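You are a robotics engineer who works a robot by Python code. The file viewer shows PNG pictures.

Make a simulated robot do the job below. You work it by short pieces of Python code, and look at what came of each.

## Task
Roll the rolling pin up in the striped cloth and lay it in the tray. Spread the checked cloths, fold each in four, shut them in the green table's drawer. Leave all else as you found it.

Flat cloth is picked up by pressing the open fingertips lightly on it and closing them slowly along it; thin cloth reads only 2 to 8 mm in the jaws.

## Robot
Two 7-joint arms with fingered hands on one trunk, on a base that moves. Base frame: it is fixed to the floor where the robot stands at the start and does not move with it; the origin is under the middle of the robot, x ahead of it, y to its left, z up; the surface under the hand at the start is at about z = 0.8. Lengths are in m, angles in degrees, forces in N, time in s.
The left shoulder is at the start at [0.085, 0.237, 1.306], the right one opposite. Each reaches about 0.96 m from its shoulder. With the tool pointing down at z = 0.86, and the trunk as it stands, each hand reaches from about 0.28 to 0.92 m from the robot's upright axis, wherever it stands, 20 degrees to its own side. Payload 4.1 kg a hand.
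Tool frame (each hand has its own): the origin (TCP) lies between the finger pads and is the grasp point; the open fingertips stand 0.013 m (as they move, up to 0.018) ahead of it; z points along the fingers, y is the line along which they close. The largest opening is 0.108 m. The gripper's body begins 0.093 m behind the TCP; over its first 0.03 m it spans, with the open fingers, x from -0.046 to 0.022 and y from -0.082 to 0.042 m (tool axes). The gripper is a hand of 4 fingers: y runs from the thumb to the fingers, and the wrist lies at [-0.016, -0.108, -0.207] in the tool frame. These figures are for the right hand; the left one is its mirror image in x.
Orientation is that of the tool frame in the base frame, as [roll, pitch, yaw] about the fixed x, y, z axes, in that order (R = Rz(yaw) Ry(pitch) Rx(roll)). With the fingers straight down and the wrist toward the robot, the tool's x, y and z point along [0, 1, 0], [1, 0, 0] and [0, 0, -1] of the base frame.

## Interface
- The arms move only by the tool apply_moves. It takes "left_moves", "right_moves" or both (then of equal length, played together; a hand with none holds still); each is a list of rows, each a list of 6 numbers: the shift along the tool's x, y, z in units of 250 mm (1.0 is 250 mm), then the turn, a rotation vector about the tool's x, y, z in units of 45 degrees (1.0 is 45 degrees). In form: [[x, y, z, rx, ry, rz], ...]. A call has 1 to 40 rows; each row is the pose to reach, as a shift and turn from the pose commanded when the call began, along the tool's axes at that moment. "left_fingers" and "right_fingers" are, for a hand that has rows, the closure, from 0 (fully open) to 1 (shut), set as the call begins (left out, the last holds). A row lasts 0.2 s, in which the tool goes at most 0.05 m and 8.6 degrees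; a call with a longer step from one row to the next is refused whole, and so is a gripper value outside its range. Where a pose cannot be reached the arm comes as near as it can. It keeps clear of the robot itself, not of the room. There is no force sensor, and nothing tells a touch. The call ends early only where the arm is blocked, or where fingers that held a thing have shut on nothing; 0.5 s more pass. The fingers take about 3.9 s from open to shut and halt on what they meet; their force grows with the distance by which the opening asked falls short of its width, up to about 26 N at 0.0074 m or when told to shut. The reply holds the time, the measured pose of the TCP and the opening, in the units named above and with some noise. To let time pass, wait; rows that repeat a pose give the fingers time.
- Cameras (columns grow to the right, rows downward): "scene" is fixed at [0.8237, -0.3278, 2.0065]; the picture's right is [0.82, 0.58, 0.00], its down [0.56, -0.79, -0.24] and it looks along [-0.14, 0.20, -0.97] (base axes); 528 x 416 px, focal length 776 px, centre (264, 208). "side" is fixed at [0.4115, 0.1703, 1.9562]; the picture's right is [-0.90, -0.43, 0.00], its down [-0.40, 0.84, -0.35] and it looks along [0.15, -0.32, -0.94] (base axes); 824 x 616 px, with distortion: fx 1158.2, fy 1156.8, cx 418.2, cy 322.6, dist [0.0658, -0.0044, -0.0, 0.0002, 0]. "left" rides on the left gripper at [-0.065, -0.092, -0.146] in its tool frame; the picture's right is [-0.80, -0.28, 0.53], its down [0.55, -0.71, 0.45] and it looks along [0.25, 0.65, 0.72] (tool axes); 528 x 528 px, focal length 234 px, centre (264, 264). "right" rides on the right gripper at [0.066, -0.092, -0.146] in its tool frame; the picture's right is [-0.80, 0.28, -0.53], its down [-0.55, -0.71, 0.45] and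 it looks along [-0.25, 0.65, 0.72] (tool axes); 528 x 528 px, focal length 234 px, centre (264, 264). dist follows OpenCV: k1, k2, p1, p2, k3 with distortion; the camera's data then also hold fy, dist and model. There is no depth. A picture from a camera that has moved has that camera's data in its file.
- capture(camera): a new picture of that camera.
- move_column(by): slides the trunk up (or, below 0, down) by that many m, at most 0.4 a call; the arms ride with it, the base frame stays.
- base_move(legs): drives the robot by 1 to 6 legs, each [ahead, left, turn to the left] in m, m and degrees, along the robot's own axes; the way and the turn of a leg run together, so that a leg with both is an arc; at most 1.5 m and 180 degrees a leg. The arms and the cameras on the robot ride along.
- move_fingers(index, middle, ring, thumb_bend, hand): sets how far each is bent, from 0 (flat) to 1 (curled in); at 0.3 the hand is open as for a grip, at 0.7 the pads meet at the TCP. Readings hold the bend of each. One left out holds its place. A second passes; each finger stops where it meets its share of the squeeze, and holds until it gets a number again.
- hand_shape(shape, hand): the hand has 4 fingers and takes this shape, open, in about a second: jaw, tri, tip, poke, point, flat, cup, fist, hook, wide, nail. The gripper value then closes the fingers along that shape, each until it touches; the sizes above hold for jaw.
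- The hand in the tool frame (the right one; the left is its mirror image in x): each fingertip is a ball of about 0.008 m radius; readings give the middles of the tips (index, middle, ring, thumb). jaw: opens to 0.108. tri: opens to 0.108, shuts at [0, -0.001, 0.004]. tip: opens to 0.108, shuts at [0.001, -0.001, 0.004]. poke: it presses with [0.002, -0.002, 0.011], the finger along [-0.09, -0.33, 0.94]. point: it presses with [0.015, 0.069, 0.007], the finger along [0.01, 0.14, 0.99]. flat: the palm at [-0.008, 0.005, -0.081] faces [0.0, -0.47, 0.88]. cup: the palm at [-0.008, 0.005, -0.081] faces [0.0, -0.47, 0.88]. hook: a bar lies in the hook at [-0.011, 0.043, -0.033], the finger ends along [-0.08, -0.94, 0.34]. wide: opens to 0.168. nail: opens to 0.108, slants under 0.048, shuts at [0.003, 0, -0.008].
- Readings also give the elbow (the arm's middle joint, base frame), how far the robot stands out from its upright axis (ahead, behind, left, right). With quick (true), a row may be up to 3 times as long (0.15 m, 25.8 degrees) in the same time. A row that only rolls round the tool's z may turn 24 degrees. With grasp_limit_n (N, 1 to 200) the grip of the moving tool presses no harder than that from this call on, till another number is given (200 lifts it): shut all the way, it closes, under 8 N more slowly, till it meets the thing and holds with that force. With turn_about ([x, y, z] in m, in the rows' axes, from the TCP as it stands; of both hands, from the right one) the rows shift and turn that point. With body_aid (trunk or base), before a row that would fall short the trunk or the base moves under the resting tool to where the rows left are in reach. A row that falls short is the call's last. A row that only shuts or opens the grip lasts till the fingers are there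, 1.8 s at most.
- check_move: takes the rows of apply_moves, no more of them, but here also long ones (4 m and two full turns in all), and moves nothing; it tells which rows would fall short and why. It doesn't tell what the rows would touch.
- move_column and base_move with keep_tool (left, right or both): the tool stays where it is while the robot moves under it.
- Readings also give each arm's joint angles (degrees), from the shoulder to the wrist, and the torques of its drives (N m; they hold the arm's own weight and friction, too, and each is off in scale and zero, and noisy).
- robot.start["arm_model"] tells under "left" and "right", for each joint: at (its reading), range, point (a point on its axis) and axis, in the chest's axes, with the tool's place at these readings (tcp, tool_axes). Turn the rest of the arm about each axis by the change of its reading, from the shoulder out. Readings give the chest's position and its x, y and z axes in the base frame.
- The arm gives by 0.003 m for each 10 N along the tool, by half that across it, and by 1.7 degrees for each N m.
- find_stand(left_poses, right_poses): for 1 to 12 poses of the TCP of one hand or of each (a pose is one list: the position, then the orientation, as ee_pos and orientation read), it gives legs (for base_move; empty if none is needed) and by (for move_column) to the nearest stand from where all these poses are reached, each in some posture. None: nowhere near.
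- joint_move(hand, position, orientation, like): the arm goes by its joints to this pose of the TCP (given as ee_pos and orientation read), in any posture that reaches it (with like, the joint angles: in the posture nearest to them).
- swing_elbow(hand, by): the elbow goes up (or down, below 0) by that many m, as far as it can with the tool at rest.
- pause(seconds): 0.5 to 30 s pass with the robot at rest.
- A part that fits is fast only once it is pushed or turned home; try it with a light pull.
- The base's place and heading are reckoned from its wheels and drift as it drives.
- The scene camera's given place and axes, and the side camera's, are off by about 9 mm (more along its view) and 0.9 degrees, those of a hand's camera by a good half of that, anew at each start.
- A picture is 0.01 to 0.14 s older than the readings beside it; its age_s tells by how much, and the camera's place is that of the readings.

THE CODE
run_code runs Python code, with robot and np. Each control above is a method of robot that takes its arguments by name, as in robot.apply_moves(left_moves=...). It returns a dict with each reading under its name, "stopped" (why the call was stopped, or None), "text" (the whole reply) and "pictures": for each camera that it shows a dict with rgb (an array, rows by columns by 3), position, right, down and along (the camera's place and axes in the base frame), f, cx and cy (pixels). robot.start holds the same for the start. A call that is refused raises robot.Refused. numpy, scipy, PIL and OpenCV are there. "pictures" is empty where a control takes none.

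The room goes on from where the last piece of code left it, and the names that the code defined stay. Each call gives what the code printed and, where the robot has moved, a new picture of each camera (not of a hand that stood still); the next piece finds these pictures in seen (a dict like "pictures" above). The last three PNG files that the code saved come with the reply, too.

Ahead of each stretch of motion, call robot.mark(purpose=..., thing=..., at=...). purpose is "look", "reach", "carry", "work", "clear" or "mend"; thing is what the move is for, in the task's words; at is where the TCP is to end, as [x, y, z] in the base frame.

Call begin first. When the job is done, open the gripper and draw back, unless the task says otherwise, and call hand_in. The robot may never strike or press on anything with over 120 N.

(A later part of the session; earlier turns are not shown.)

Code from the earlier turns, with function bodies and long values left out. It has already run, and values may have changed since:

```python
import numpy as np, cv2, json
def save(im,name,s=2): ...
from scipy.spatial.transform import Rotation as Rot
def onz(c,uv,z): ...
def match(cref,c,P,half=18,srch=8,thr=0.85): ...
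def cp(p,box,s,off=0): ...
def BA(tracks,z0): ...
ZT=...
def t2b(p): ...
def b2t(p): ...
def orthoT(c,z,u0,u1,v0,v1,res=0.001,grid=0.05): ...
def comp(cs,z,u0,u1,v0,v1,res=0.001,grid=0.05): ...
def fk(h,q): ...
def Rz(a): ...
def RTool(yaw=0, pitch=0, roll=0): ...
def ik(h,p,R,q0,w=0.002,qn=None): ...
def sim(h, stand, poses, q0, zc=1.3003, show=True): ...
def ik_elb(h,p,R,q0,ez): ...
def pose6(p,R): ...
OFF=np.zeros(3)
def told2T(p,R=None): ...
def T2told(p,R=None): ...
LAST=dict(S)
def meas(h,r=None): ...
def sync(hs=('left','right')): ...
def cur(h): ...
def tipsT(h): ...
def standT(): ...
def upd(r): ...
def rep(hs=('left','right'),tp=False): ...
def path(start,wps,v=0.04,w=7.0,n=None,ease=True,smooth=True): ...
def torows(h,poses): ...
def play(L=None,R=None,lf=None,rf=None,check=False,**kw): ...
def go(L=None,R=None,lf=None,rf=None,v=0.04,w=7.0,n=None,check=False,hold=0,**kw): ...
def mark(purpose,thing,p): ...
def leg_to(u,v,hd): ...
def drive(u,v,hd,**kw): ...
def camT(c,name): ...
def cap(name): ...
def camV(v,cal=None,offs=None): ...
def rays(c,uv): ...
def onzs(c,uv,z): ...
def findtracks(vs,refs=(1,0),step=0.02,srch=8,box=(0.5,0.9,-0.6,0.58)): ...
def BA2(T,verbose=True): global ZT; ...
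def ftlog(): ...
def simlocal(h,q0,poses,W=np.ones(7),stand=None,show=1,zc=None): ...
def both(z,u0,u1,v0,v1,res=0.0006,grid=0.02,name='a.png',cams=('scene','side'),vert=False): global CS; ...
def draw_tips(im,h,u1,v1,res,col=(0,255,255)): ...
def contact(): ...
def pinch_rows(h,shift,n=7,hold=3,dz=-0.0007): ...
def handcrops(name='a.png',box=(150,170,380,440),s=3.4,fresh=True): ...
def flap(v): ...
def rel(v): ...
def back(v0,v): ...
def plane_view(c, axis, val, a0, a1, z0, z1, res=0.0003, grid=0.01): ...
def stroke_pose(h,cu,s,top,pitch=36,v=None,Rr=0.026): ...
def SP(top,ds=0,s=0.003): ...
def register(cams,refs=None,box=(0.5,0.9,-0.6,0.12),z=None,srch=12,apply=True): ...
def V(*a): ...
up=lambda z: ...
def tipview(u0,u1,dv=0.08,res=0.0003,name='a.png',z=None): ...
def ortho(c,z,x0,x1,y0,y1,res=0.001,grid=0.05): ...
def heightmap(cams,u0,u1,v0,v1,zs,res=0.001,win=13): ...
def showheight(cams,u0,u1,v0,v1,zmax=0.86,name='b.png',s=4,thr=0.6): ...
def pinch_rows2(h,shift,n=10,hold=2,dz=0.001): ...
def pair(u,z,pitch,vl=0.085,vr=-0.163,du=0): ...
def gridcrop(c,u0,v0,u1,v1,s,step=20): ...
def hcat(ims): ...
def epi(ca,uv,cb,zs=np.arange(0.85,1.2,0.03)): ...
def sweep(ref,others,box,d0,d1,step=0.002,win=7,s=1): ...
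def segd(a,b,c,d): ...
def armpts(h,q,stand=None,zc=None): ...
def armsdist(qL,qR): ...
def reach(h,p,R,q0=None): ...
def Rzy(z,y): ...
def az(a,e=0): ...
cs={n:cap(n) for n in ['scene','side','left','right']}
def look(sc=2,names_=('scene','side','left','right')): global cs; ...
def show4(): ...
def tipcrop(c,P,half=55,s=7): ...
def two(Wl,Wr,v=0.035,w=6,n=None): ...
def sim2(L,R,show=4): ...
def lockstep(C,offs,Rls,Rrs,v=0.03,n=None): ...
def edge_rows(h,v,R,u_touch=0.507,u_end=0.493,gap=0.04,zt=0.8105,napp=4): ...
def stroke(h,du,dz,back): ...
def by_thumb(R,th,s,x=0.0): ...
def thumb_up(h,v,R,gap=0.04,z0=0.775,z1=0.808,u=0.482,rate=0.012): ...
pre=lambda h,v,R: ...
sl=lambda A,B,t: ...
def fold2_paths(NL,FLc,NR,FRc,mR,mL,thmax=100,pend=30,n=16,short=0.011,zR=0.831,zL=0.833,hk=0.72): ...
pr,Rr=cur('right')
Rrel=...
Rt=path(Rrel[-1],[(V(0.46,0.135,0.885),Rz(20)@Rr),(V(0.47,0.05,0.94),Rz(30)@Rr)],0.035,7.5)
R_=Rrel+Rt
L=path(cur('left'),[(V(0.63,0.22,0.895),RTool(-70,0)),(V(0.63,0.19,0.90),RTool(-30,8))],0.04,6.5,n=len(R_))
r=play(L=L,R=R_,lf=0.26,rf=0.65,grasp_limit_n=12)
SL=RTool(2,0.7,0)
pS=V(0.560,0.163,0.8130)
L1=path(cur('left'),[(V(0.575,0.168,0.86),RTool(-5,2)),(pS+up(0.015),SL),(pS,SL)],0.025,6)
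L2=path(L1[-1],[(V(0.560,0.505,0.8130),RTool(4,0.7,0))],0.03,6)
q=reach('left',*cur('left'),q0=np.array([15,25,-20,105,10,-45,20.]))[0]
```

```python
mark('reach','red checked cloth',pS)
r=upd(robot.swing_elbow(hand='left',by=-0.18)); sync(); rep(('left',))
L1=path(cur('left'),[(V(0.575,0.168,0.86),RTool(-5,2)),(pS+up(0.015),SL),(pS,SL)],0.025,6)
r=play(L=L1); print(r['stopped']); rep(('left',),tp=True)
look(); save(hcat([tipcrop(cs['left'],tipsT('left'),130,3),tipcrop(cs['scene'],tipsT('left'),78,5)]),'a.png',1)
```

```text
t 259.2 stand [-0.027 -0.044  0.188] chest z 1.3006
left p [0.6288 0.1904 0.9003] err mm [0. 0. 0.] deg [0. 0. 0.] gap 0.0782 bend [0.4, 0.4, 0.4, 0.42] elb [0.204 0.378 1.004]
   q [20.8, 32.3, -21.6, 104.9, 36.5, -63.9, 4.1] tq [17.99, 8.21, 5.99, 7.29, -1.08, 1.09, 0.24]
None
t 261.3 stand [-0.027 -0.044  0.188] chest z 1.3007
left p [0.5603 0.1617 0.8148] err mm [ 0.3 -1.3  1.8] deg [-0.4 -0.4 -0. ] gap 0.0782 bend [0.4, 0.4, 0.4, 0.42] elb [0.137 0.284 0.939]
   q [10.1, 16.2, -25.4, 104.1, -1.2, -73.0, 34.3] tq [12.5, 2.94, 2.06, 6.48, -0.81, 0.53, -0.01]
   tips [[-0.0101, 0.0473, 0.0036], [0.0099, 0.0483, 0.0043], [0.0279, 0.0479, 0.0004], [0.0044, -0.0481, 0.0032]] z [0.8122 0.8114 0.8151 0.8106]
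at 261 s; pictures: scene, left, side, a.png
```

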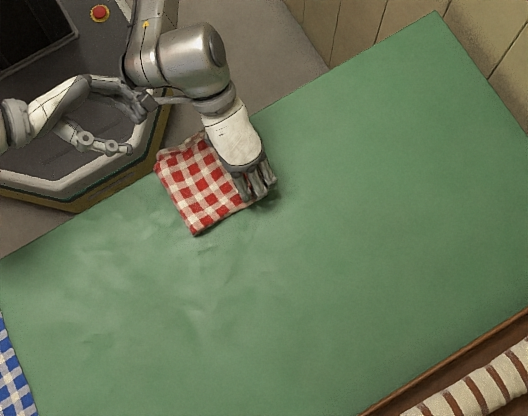

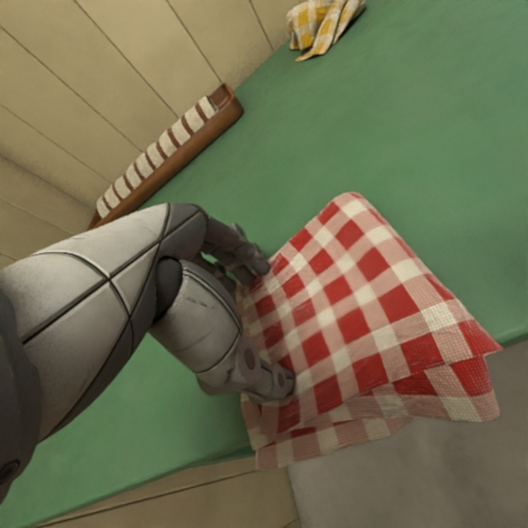

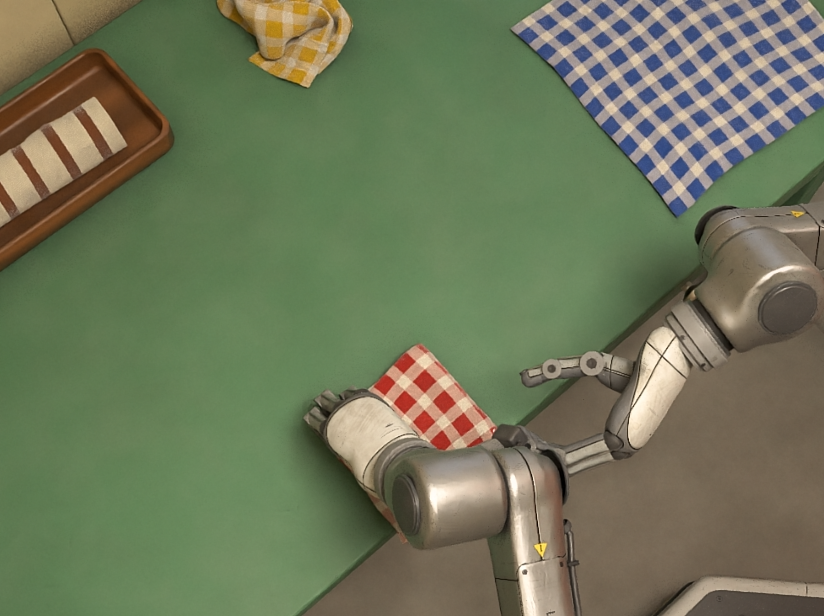

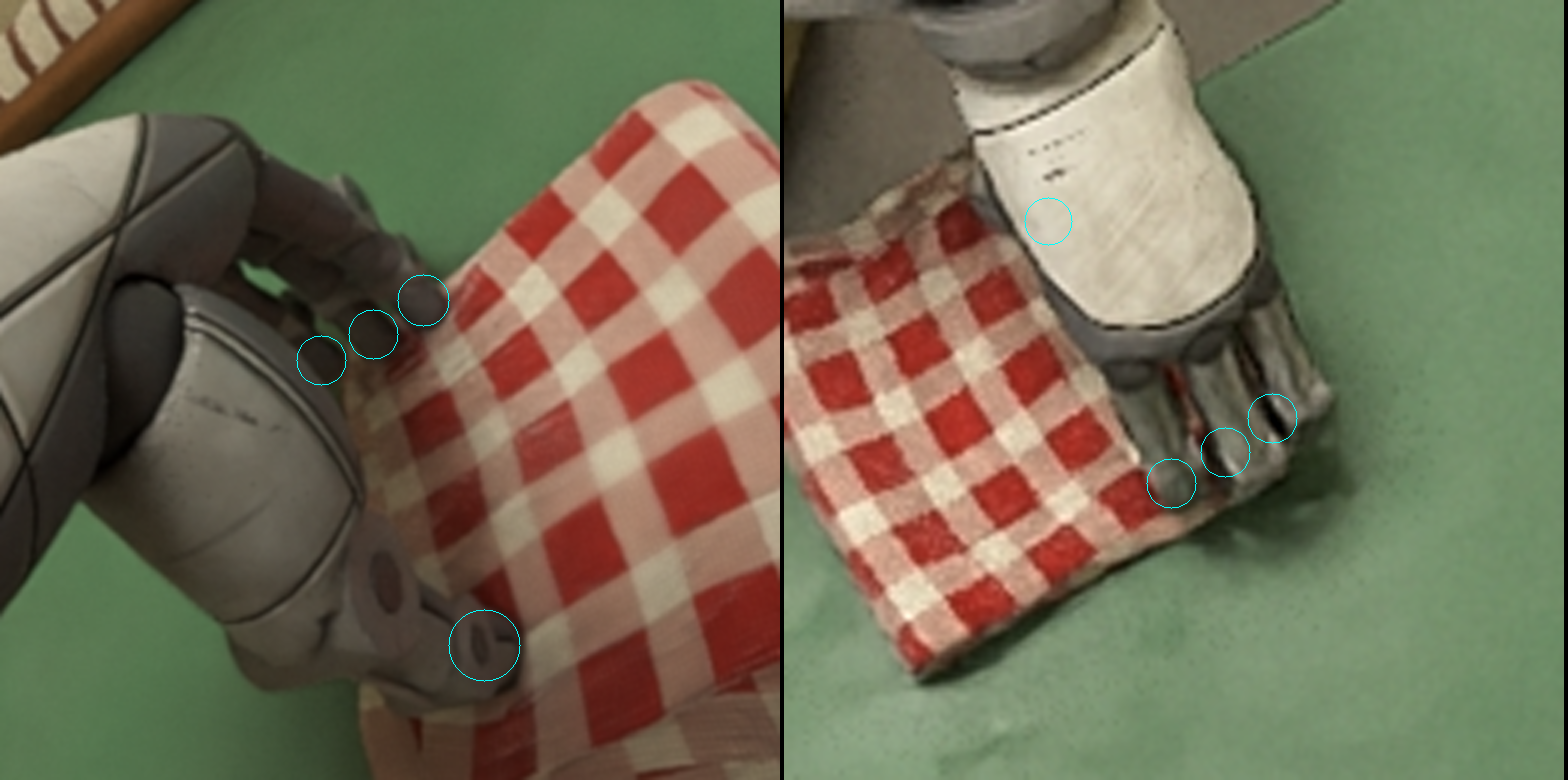

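```python
mark('carry','red checked cloth',V(0.56,0.505,0.813))
p,R=cur('left')
r=play(L=[(p+V(0,d,0),R) for d in (0.008,0.024,0.04)]); print(r['stopped']); rep(('left',))
look(); both(ZT+0.006,0.42,0.68,0.0,0.32,0.0004,0.02,'a.png',cams=('scene','left'))
```

```text
None
t 262.3 stand [-0.027 -0.044  0.188] chest z 1.3007
left p [0.5612 0.2004 0.8146] err mm [ 1.2 -2.6  1.6] deg [-0.3 -0.5 -0.1] gap 0.0782 bend [0.4, 0.41, 0.4, 0.42] elb [0.131 0.307 0.944]
   q [9.1, 19.6, -22.6, 104.7, 2.7, -71.3, 32.0] tq [11.52, 5.29, 3.55, 6.04, -1.19, 0.18, 0.07]
at 262 s; pictures: scene, left, side, a.png
```

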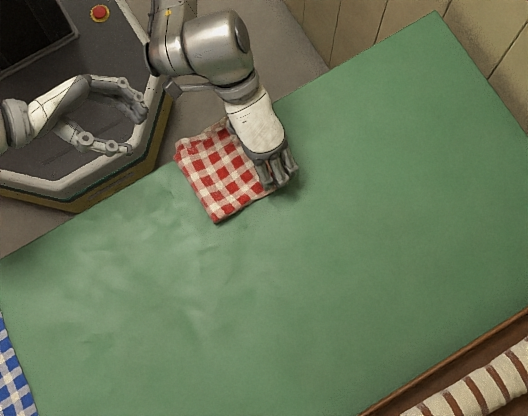

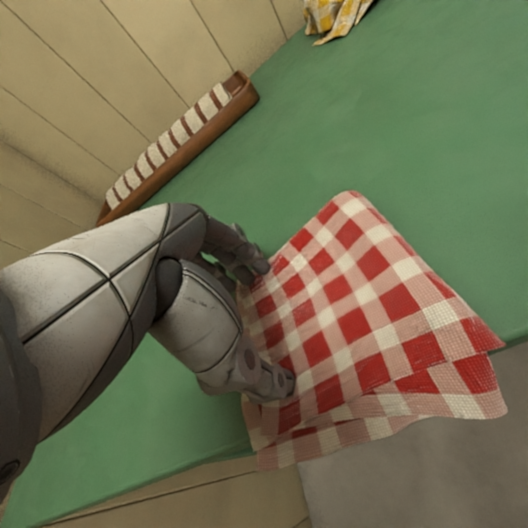

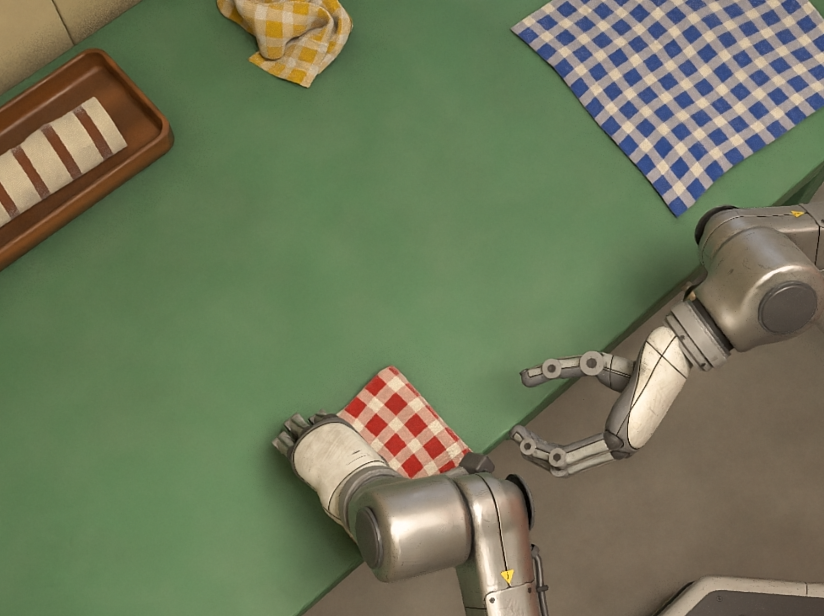

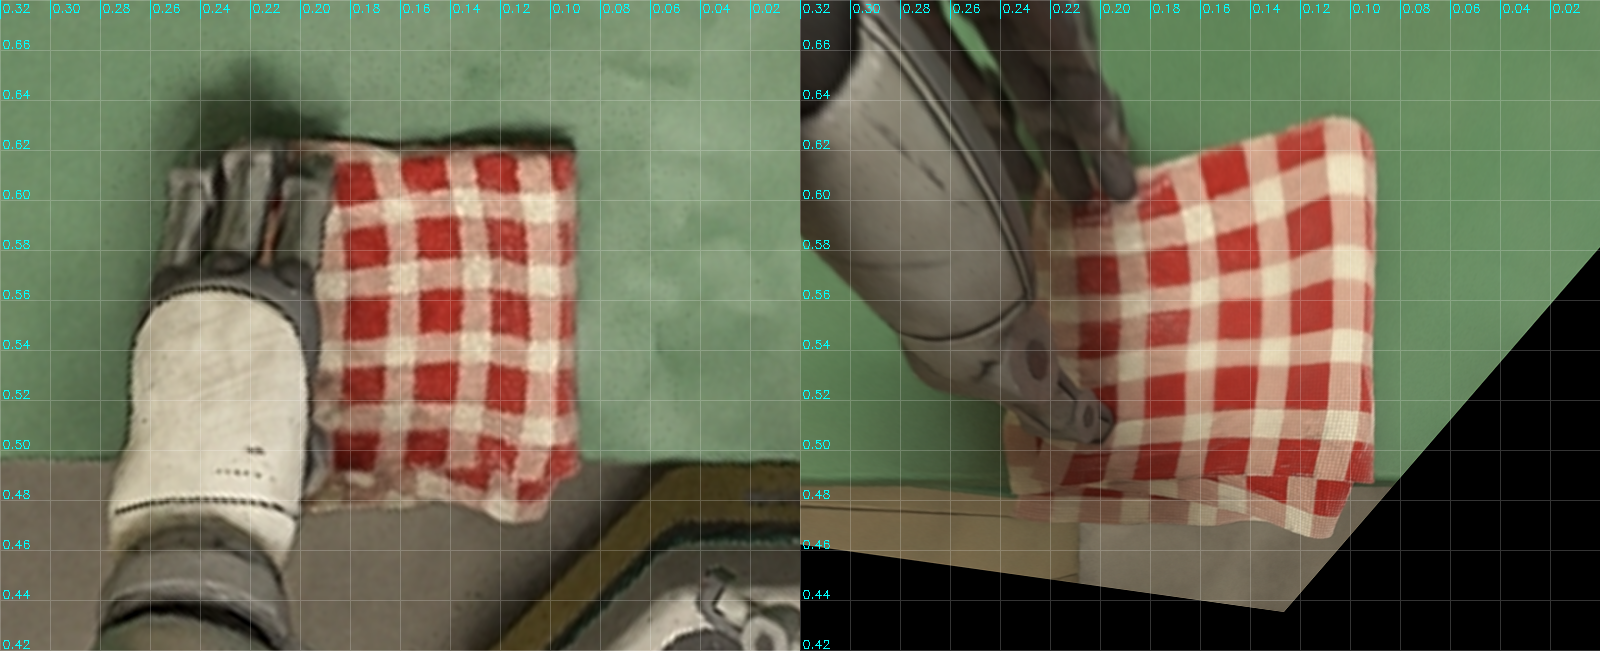

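```python
def fkT(h,q):
    s=standT(); Rs=Rz(s[2]); o=np.array([s[0],s[1],LAST['chest position'][2]])
    pp,RR,pts,ax=fk(h,q); return Rs@pp+o,Rs@RR
def jpath(h,q1,p1=None,R1=None,q0=None,start=None,v=0.04,w=7.5,n=None,lift=0.0):
    q0=np.array(LAST[h+'_joint angles'] if q0 is None else q0,float); start=cur(h) if start is None else start
    ts=np.linspace(0,1,13)[1:]; a=fkT(h,q0); b=fkT(h,q1); e0=start[0]-a[0]; e1=(p1-b[0]) if p1 is not None else 0*e0
    W=[]
    for t in ts:
        p,R=fkT(h,q0+(np.array(q1)-q0)*t); W.append((p+e0*(1-t)+e1*t+up(lift*np.sin(np.pi*t)),R))
    if R1 is not None: W[-1]=(W[-1][0],R1)
    return path(start,W,v,w,n)
pR1=V(0.70,-0.23,0.98); RR1=RTool(15,15,10)
q1,e,_=reach('right',pR1,RR1,q0=np.array([25,20,-30,100,10,-60,45.])); print(q1,e)
Rt=jpath('right',q1,pR1,RR1); print(len(Rt),np.round([x[0] for x in Rt[::3]],3))
p,R=cur('left')
L=path((p,R),[(V(0.559,0.505,0.813),RTool(3,0.7,0))],0.032,6); pe,Re=L[-1]
L+=[(pe+up(0.006),Re),(pe+up(0.025),Re)]
L+=path(L[-1],[(V(0.59,0.44,0.90),RTool(-3,6,-3)),(V(0.70,0.12,0.98),RTool(-15,15,-10))],0.048,6); print(len(L))
sim2(L,Rt+[Rt[-1]]*(len(L)-len(Rt)),4); r=play(L=L,R=Rt,check=True)
```

```text
[ 31.0789  33.4099 -27.4682 101.1049  31.6337 -58.6071  29.6794] 1.7442874934177232e-06
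21 [[ 0.478  0.05   0.958]
 [ 0.534  0.038  1.045]
 [ 0.603 -0.009  1.107]
 [ 0.671 -0.077  1.129]
 [ 0.72  -0.149  1.112]
 [ 0.738 -0.204  1.06 ]
 [ 0.718 -0.228  1.   ]]
24
0 [0.56  0.22  0.813] err 0.000 [  9  21 -22 105   4 -71  31] elb [0.13  0.32  0.947]
4 [0.56  0.345 0.813] err 0.000 [  6  32 -13 102  18 -64  24] elb [0.113 0.389 0.976]
8 [0.559 0.469 0.813] err 0.000 [  6  42  -7  93  34 -56  14] elb [0.108 0.445 1.016]
12 [0.559 0.505 0.838] err 0.000 [  6  46  -5  92  39 -57  11] elb [0.109 0.466 1.036]
16 [0.613 0.382 0.926] err 0.000 [ 13  43  -8 104  40 -62  16] elb [0.151 0.45  1.034]
20 [0.672 0.215 0.973] err 0.000 [ 25  33 -17 105  33 -66  22] elb [0.232 0.38  1.019]
23 [0.7  0.12 0.98] err 0.000 [ 30  25 -22 100  28 -64  24] elb [0.269 0.325 1.015]
0 [0.478 0.05  0.958] err 0.000 [ 30  31 -51 102 -98  32  57] elb [ 0.257 -0.442  1.02 ]
4 [0.556 0.026 1.069] err 0.000 [ 26  27 -39 101 -83  22  58] elb [ 0.242 -0.422  1.   ]
8 [ 0.649 -0.053  1.127] err 0.000 [ 34  37 -41  98 -87  -2  93] elb [ 0.281 -0.471  1.058]
12 [ 0.72  -0.149  1.112] err 0.000 [ 43  47 -56  98 -43 -27  84] elb [ 0.303 -0.513  1.124]
16 [ 0.736 -0.216  1.04 ] err 0.000 [ 49  54 -67  98  -9 -34  84] elb [ 0.311 -0.537  1.174]
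20 [ 0.7  -0.23  0.98] err 0.000 [ 58  59 -80 100  21 -31  81] elb [ 0.323 -0.548  1.228]
23 [ 0.7  -0.23  0.98] err 0.000 [ 58  59 -80 100  21 -31  81] elb [ 0.323 -0.548  1.228]
min arm dist 0.211
every row is in reach
left fingertips at the last pose, as now bent (base frame): [[0.721, -0.205, 0.991], [0.733, -0.192, 0.988], [0.745, -0.176, 0.989], [0.658, -0.137, 0.964]]
right fingertips at the last pose, as now bent (base frame): [[0.58, -0.484, 0.985], [0.577, -0.503, 0.981], [0.575, -0.521, 0.983], [0.526, -0.487, 0.97]]
at 262 s; pictures: scene, side
```

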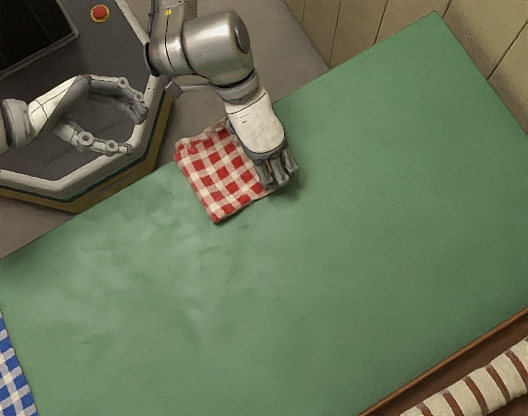

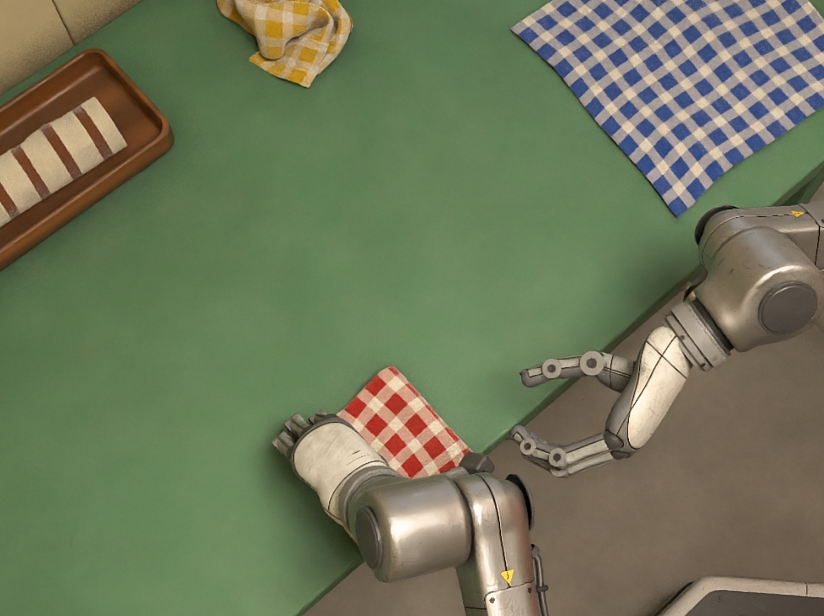

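```python
mark('carry','red checked cloth',V(0.56,0.505,0.813))
r=play(L=L[:14],R=Rt[:14]); print(r['stopped']); rep()
mark('reach','yellow checked cloth',L[-1][0])
r=play(L=L[14:],R=Rt[14:],lf=0.5,rf=0.5); print(r['stopped']); rep()
look(); both(ZT+0.006,0.42,0.68,0.30,0.62,0.0004,0.02,'a.png')
```

```text
None
t 265.8 stand [-0.027 -0.044  0.188] chest z 1.3012
left p [0.5678 0.4888 0.8542] err mm [ 0.8 -0.7 -2.1] deg [-0.4  0.   0.1] gap 0.0761 bend [0.41, 0.41, 0.41, 0.43] elb [0.111 0.465 1.038]
   q [6.9, 45.7, -4.6, 94.0, 40.4, -57.3, 11.2] tq [13.8, 16.15, 7.29, 5.81, -0.99, 1.05, 0.04]
right p [ 0.7303 -0.17    1.0967] err mm [ 0.   0.2 -0.3] deg [-0.   0.4  0.2] gap 0.0384 bend [0.56, 0.56, 0.56, 0.56] elb [ 0.245 -0.347  0.978]
   q [26.0, 11.5, 3.2, 95.4, -138.1, 36.7, 138.6] tq [12.67, 2.58, 2.65, 6.44, 1.24, -1.3, -0.06]
None
t 269.0 stand [-0.027 -0.044  0.188] chest z 1.301
left p [0.7004 0.1198 0.9807] err mm [ 0.4 -0.2  0.7] deg [-0.  -0.2 -0.1] gap 0.0547 bend [0.5, 0.5, 0.5, 0.49] elb [0.267 0.325 1.016]
   q [30.5, 25.1, -21.9, 100.4, 27.9, -63.5, 23.7] tq [21.83, 6.41, 5.73, 6.54, -0.97, 1.18, 0.08]
right p [ 0.6995 -0.2305  0.9808] err mm [-0.5 -0.5  0.8] deg [-0.   0.2 -0.2] gap 0.0536 bend [0.5, 0.5, 0.5, 0.5] elb [ 0.265 -0.336  0.989]
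   q [29.7, 9.5, 15.6, 88.8, -150.0, 73.2, 162.4] tq [13.55, 3.55, 1.64, 6.19, 1.54, -1.09, -0.05]
at 269 s; pictures: scene, right, left, side, a.png
```

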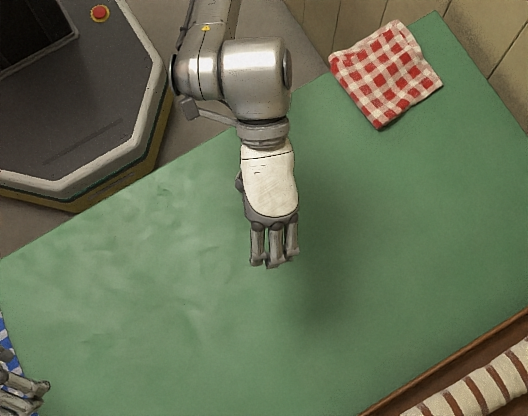

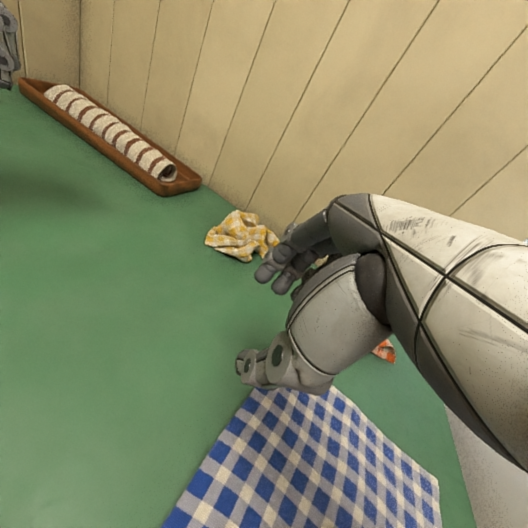

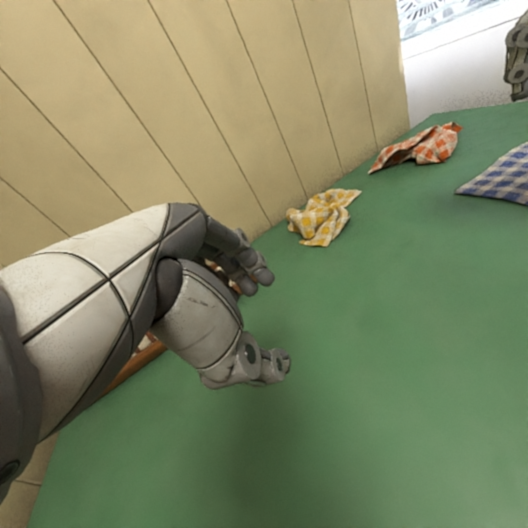

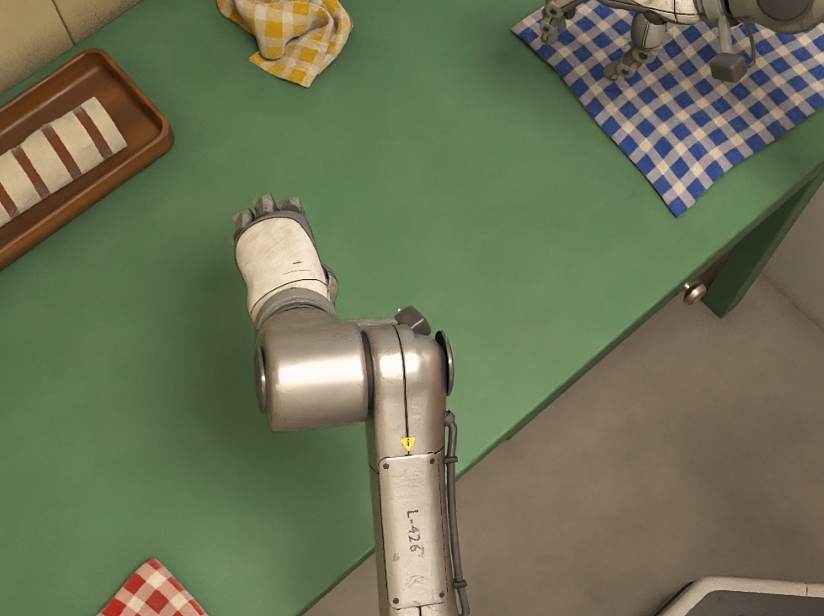

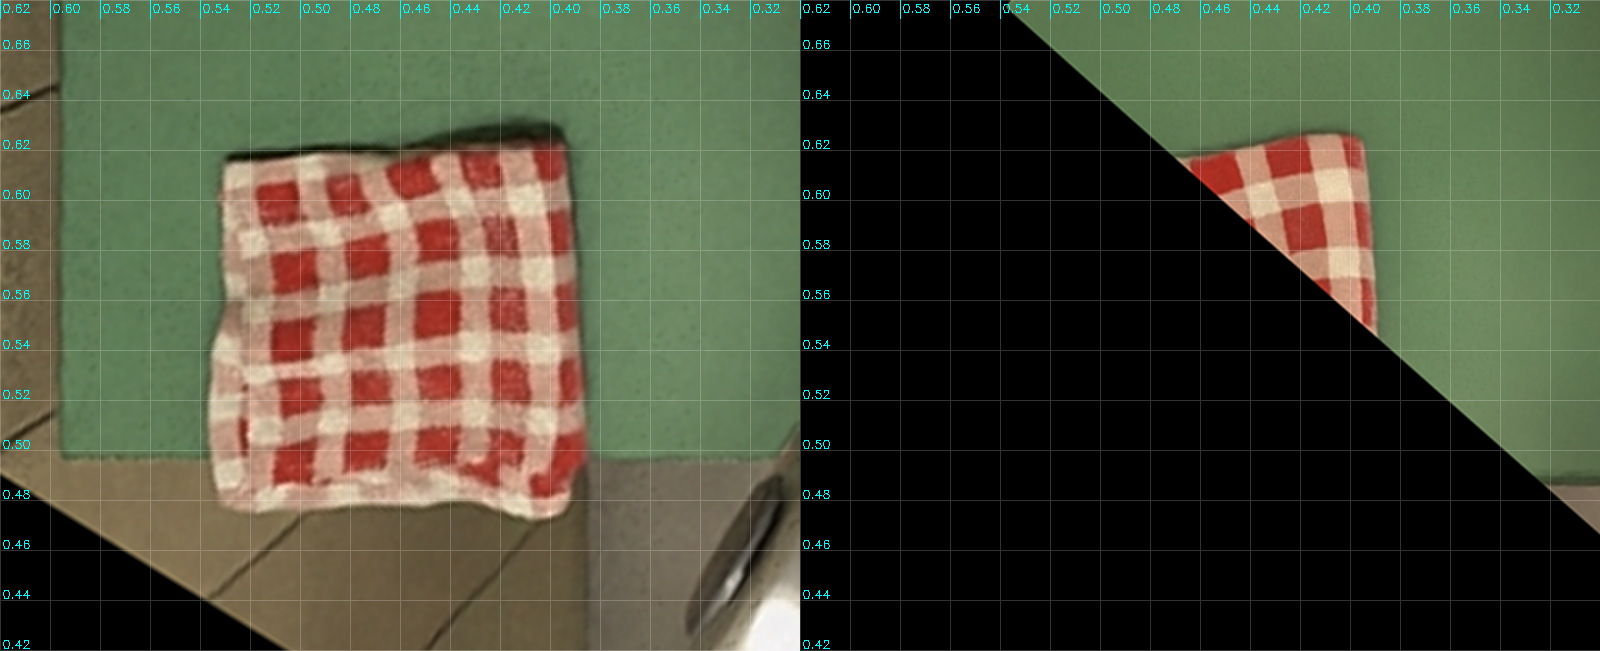

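```python
REF2={n:cs[n] for n in cs}
mark('reach','yellow checked cloth',cur('left')[0]+V(0.17,-0.02,0))
r=drive(0.145,-0.065,0.19); print(r['stopped']); rep()
look()
tl=tipsT('left')
save(hcat([tipcrop(cs['scene'],tl,50,7),tipcrop(cs['side'],tl,70,5)]),'a.png',1)
both(ZT,0.90,1.17,-0.27,0.02,0.00035,0.02,'b.png',cams=('left','right'))
```

```text
None
t 271.1 stand [ 0.143 -0.07   0.188] chest z 1.301
left p [0.8738 0.101  0.9799] err mm [0. 0. 0.] deg [0. 0. 0.] gap 0.0547 bend [0.5, 0.5, 0.5, 0.49] elb [0.439 0.306 1.016]
   q [30.4, 25.1, -21.9, 100.4, 27.9, -63.5, 23.6] tq [22.47, 5.92, 5.99, 7.87, -1.09, 0.89, 0.12]
right p [ 0.8741 -0.2497  0.9795] err mm [0. 0. 0.] deg [0. 0. 0.] gap 0.0536 bend [0.5, 0.5, 0.5, 0.5] elb [ 0.439 -0.356  0.989]
   q [29.7, 9.5, 15.6, 88.7, -150.0, 73.0, 162.4] tq [13.8, 3.52, 1.8, 6.68, 1.68, -0.97, -0.08]
at 271 s; pictures: scene, right, left, side, a.png, b.png
```

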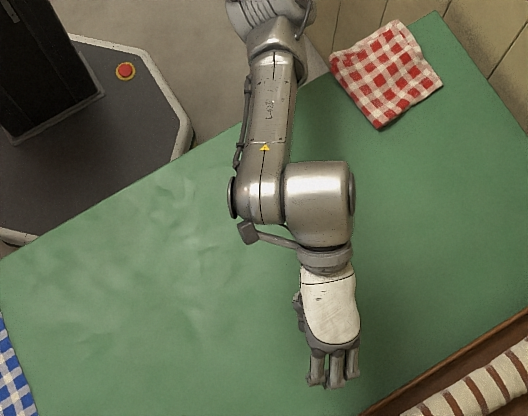

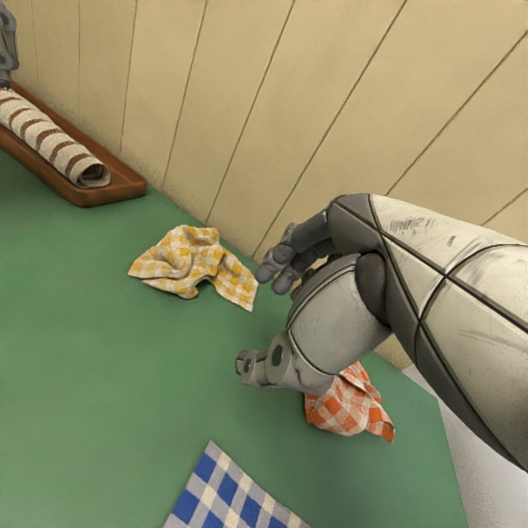

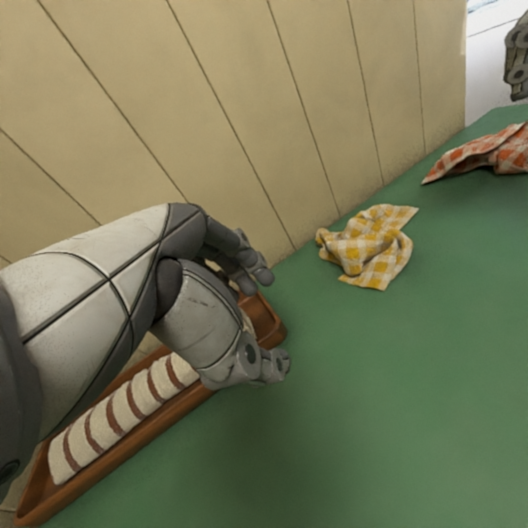

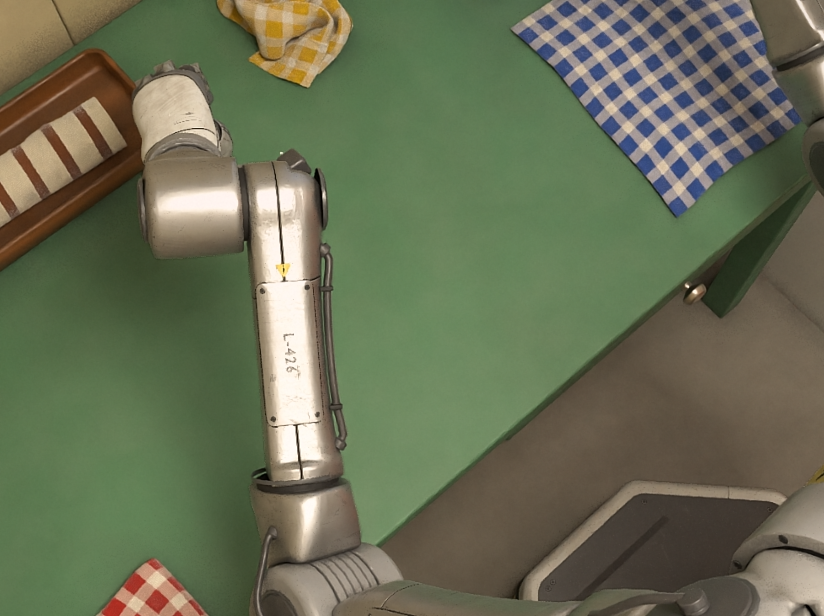

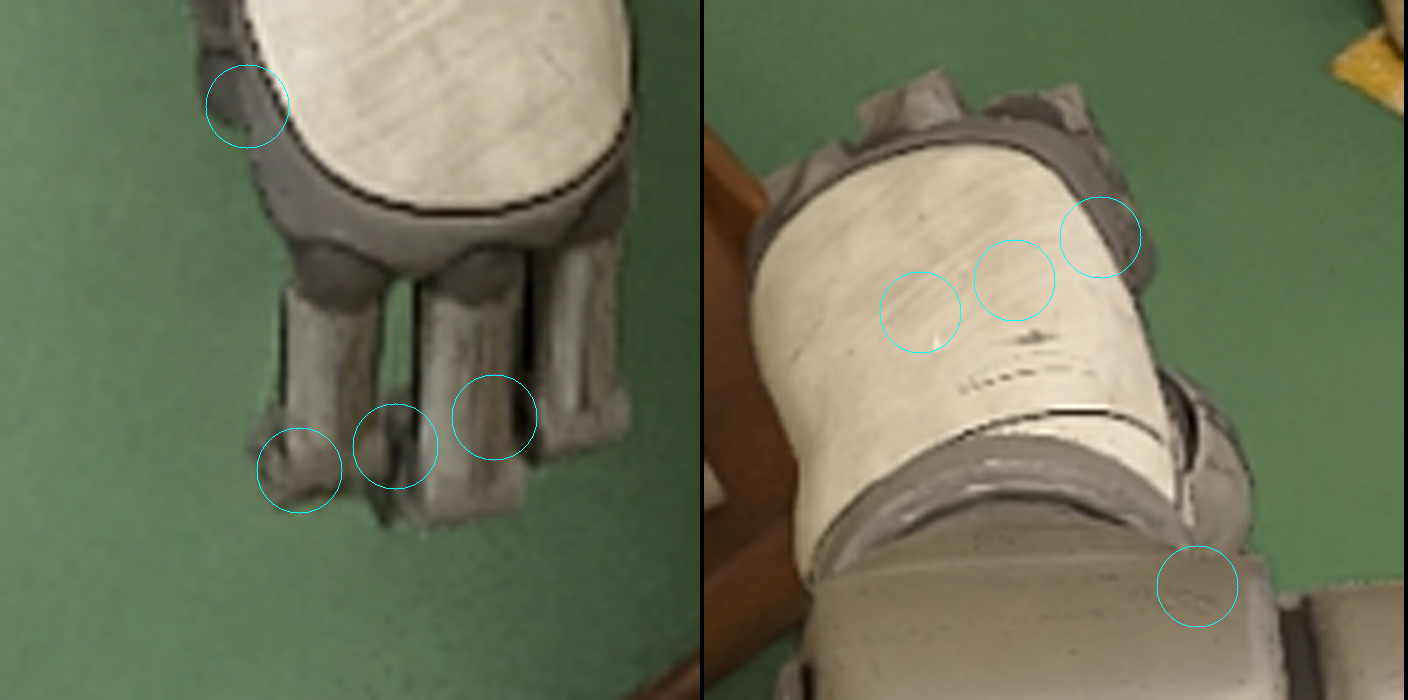

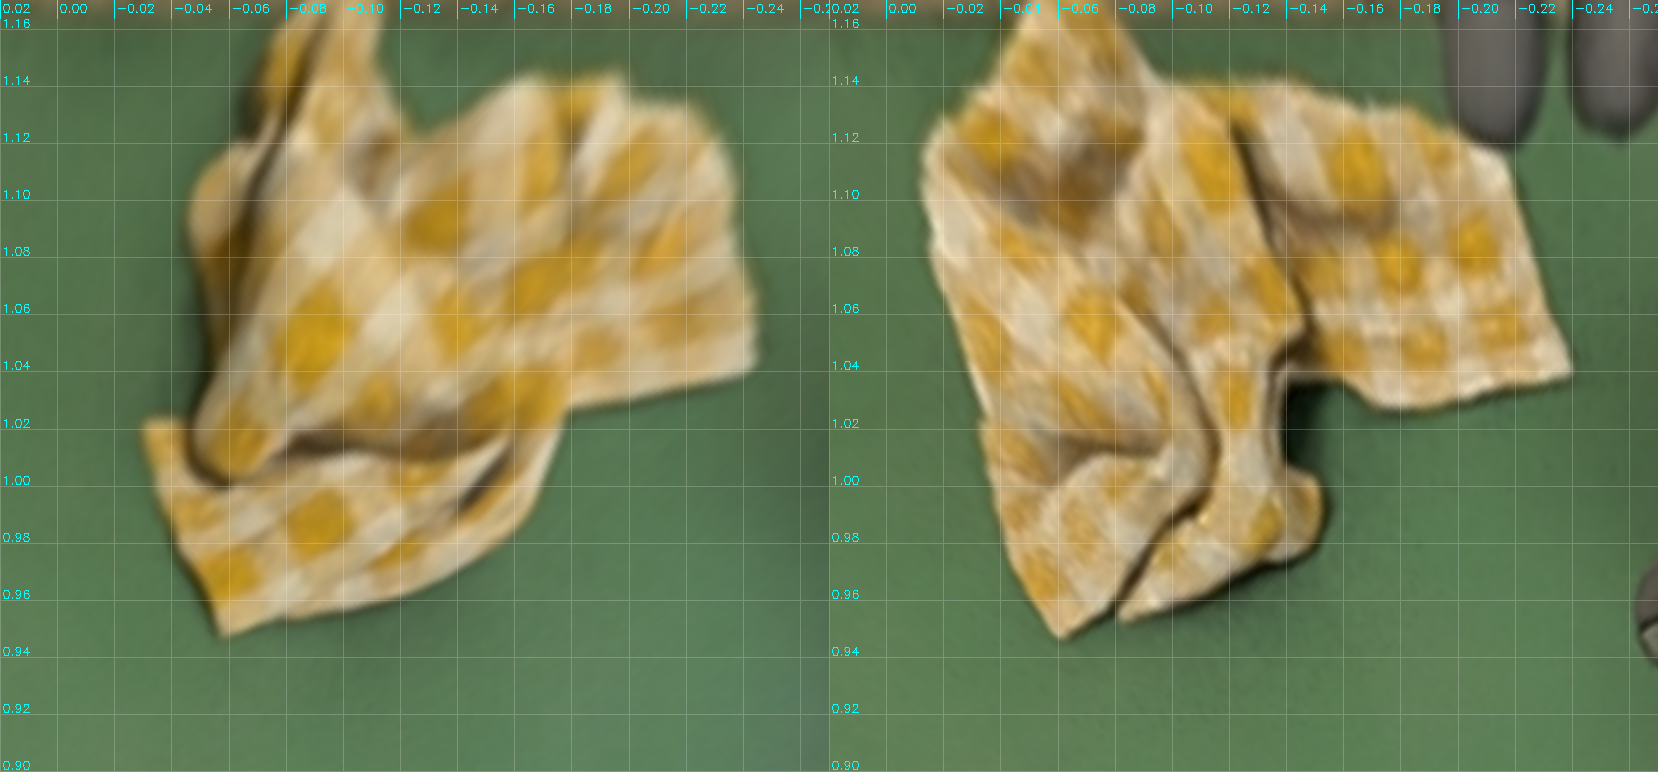

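```python
register([cs['right']],refs=[REF2['side']],box=(0.66,0.84,-0.42,-0.28),apply=False)
for n,uv in (('left',(384.5,290.5)),('right',(128.5,274)),('side',(307.5,87))): print(n,np.round(onz(cs[n],uv,ZT),4))
print(np.round(onz(cs['right'],(211.5,440),ZT),4),np.round(onz(cs['side'],(510.5,30),ZT),4))
save(hcat([gridcrop(cs['left'],305,190,430,305,7,10),gridcrop(cs['right'],120,210,270,325,7,10)]),'a.png',1)
save(gridcrop(cs['side'],200,0,370,100,8,10),'b.png',1)
```

```text
few 0
left [ 0.9461 -0.0583  0.8038]
right [ 0.9481 -0.0609  0.8038]
side [ 0.9432 -0.0581  0.8038]
[ 0.8532 -0.2893  0.8038] [ 0.8457 -0.2859  0.8038]
at 271 s; pictures: a.png, b.png
```

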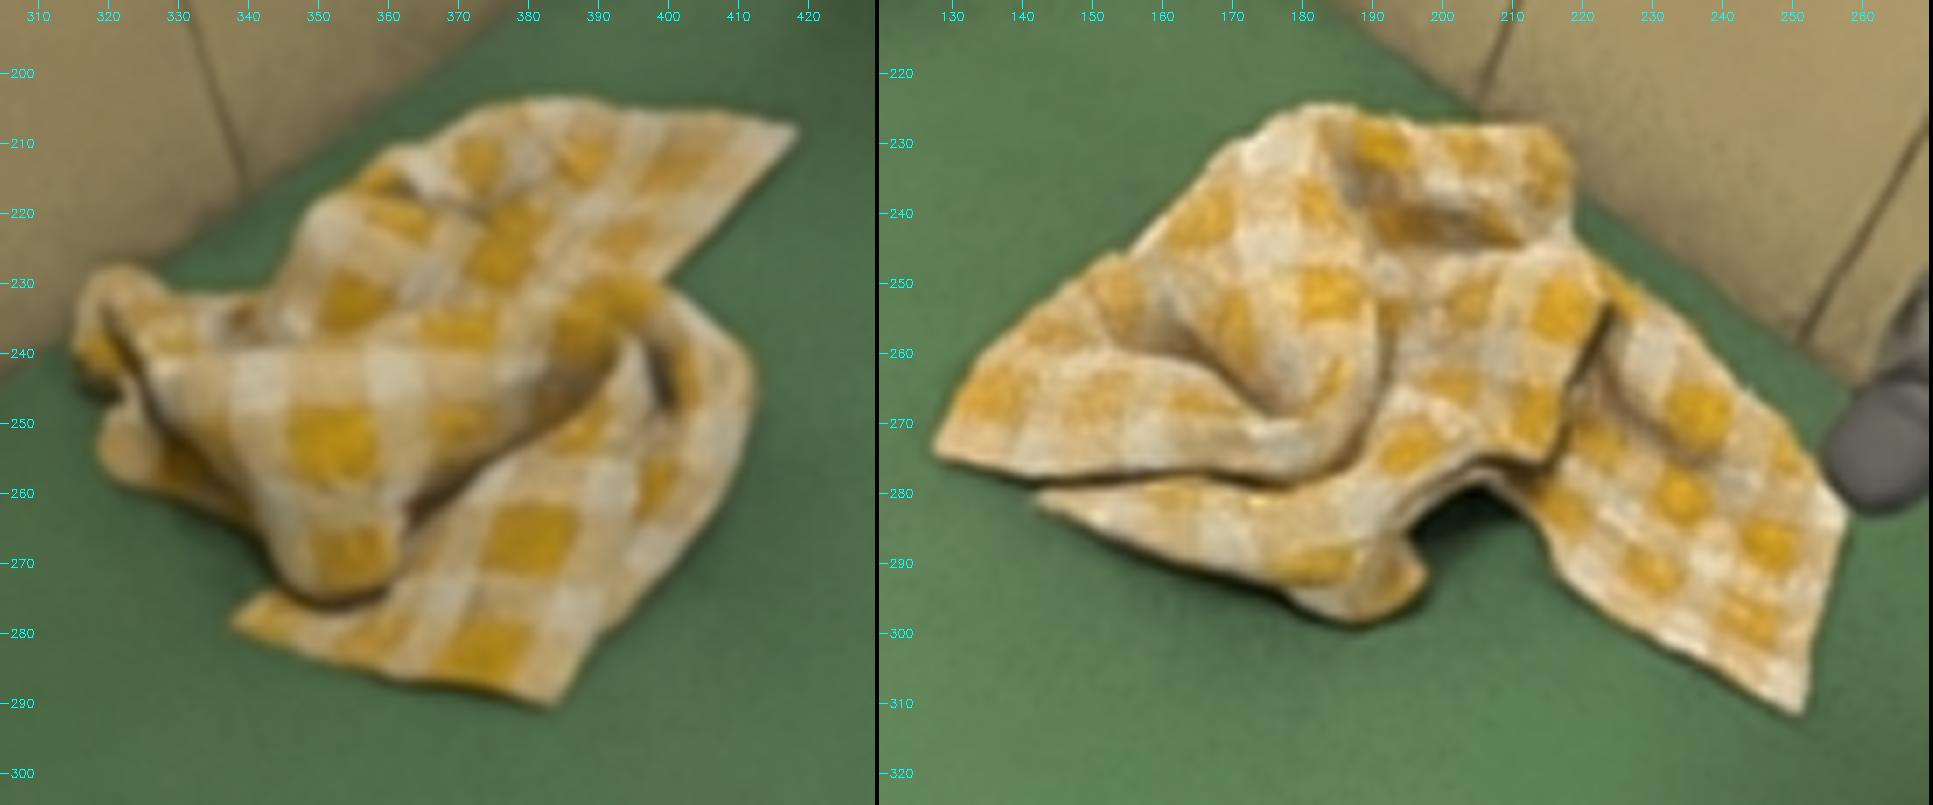

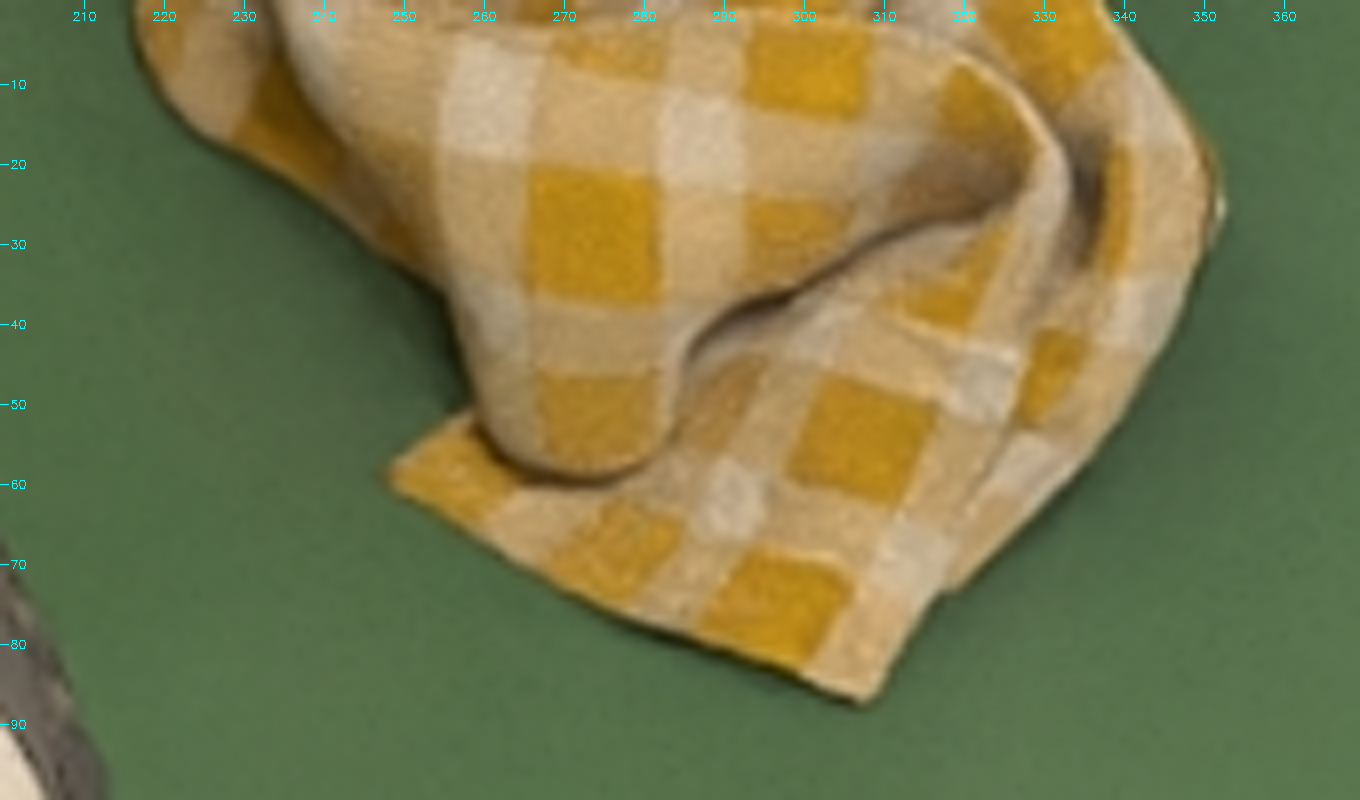

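```python
OFF[0]-=0.004; OFF[1]+=0.002
def jmove(h,p,R,like):
    q,e,_=reach(h,p,R,q0=np.array(like,float)); print('ik',np.round(q),e)
    pt,Rt_=T2told(p,R); rpy=Rot.from_matrix(Rt_).as_euler('xyz',degrees=True)
    r=upd(robot.joint_move(hand=h,position=[float(x) for x in pt],orientation=[float(x) for x in rpy],like=[float(x) for x in q])); sync(); print(r['stopped']); return r
pR1=V(0.98,-0.255,0.91); RR1=RTool(25,8,0)
q,e,_=reach('right',pR1,RR1,q0=np.array([40,15,-30,70,25,-60,35.])); print(q,e)
q0=np.array(LAST['right_joint angles'])
print(np.round([fkT('right',q0+(q-q0)*t)[0] for t in np.linspace(0,1,9)],3))
```

```text
[ 48.674   23.8835 -31.9722  61.1896  42.2029 -49.5661   2.4427] 4.5923666671840465e-06
[[ 0.867 -0.252  0.982]
 [ 0.89  -0.183  1.071]
 [ 0.905 -0.154  1.158]
 [ 0.931 -0.165  1.222]
 [ 0.975 -0.201  1.238]
 [ 1.023 -0.24   1.197]
 [ 1.051 -0.263  1.109]
 [ 1.038 -0.266  1.003]
 [ 0.98  -0.255  0.91 ]]
at 271 s; pictures: none, as the robot has not moved
```

```python
mark('reach','yellow checked cloth',V(0.88,-0.28,0.97))
try:
    r=jmove('right',V(0.88,-0.28,0.97),RTool(22,10,0),[35,20,-28,90,30,-65,25]); rep()
except robot.Refused as e: print(e)
```

```text
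ik [ 34.  31. -25.  96.  33. -65.  16.] 7.775499796399635e-07
None
t 275.5 stand [ 0.139 -0.068  0.188] chest z 1.3004
left p [0.8693 0.103  0.9806] err mm [0. 0. 0.] deg [0. 0. 0.] gap 0.0547 bend [0.5, 0.5, 0.5, 0.49] elb [0.435 0.308 1.015]
   q [30.4, 25.1, -21.9, 100.5, 27.9, -63.5, 23.7] tq [21.83, 6.22, 5.22, 6.98, -1.11, 1.12, 0.03]
right p [ 0.8802 -0.2806  0.9697] err mm [0. 0. 0.] deg [0. 0. 0.] gap 0.0538 bend [0.5, 0.5, 0.5, 0.5] elb [ 0.452 -0.472  1.047]
   q [33.5, 32.3, -25.2, 97.0, 33.2, -64.9, 16.2] tq [14.23, 5.36, 6.83, 4.82, -1.59, 1.06, -0.08]
at 276 s; pictures: scene, right, side
```

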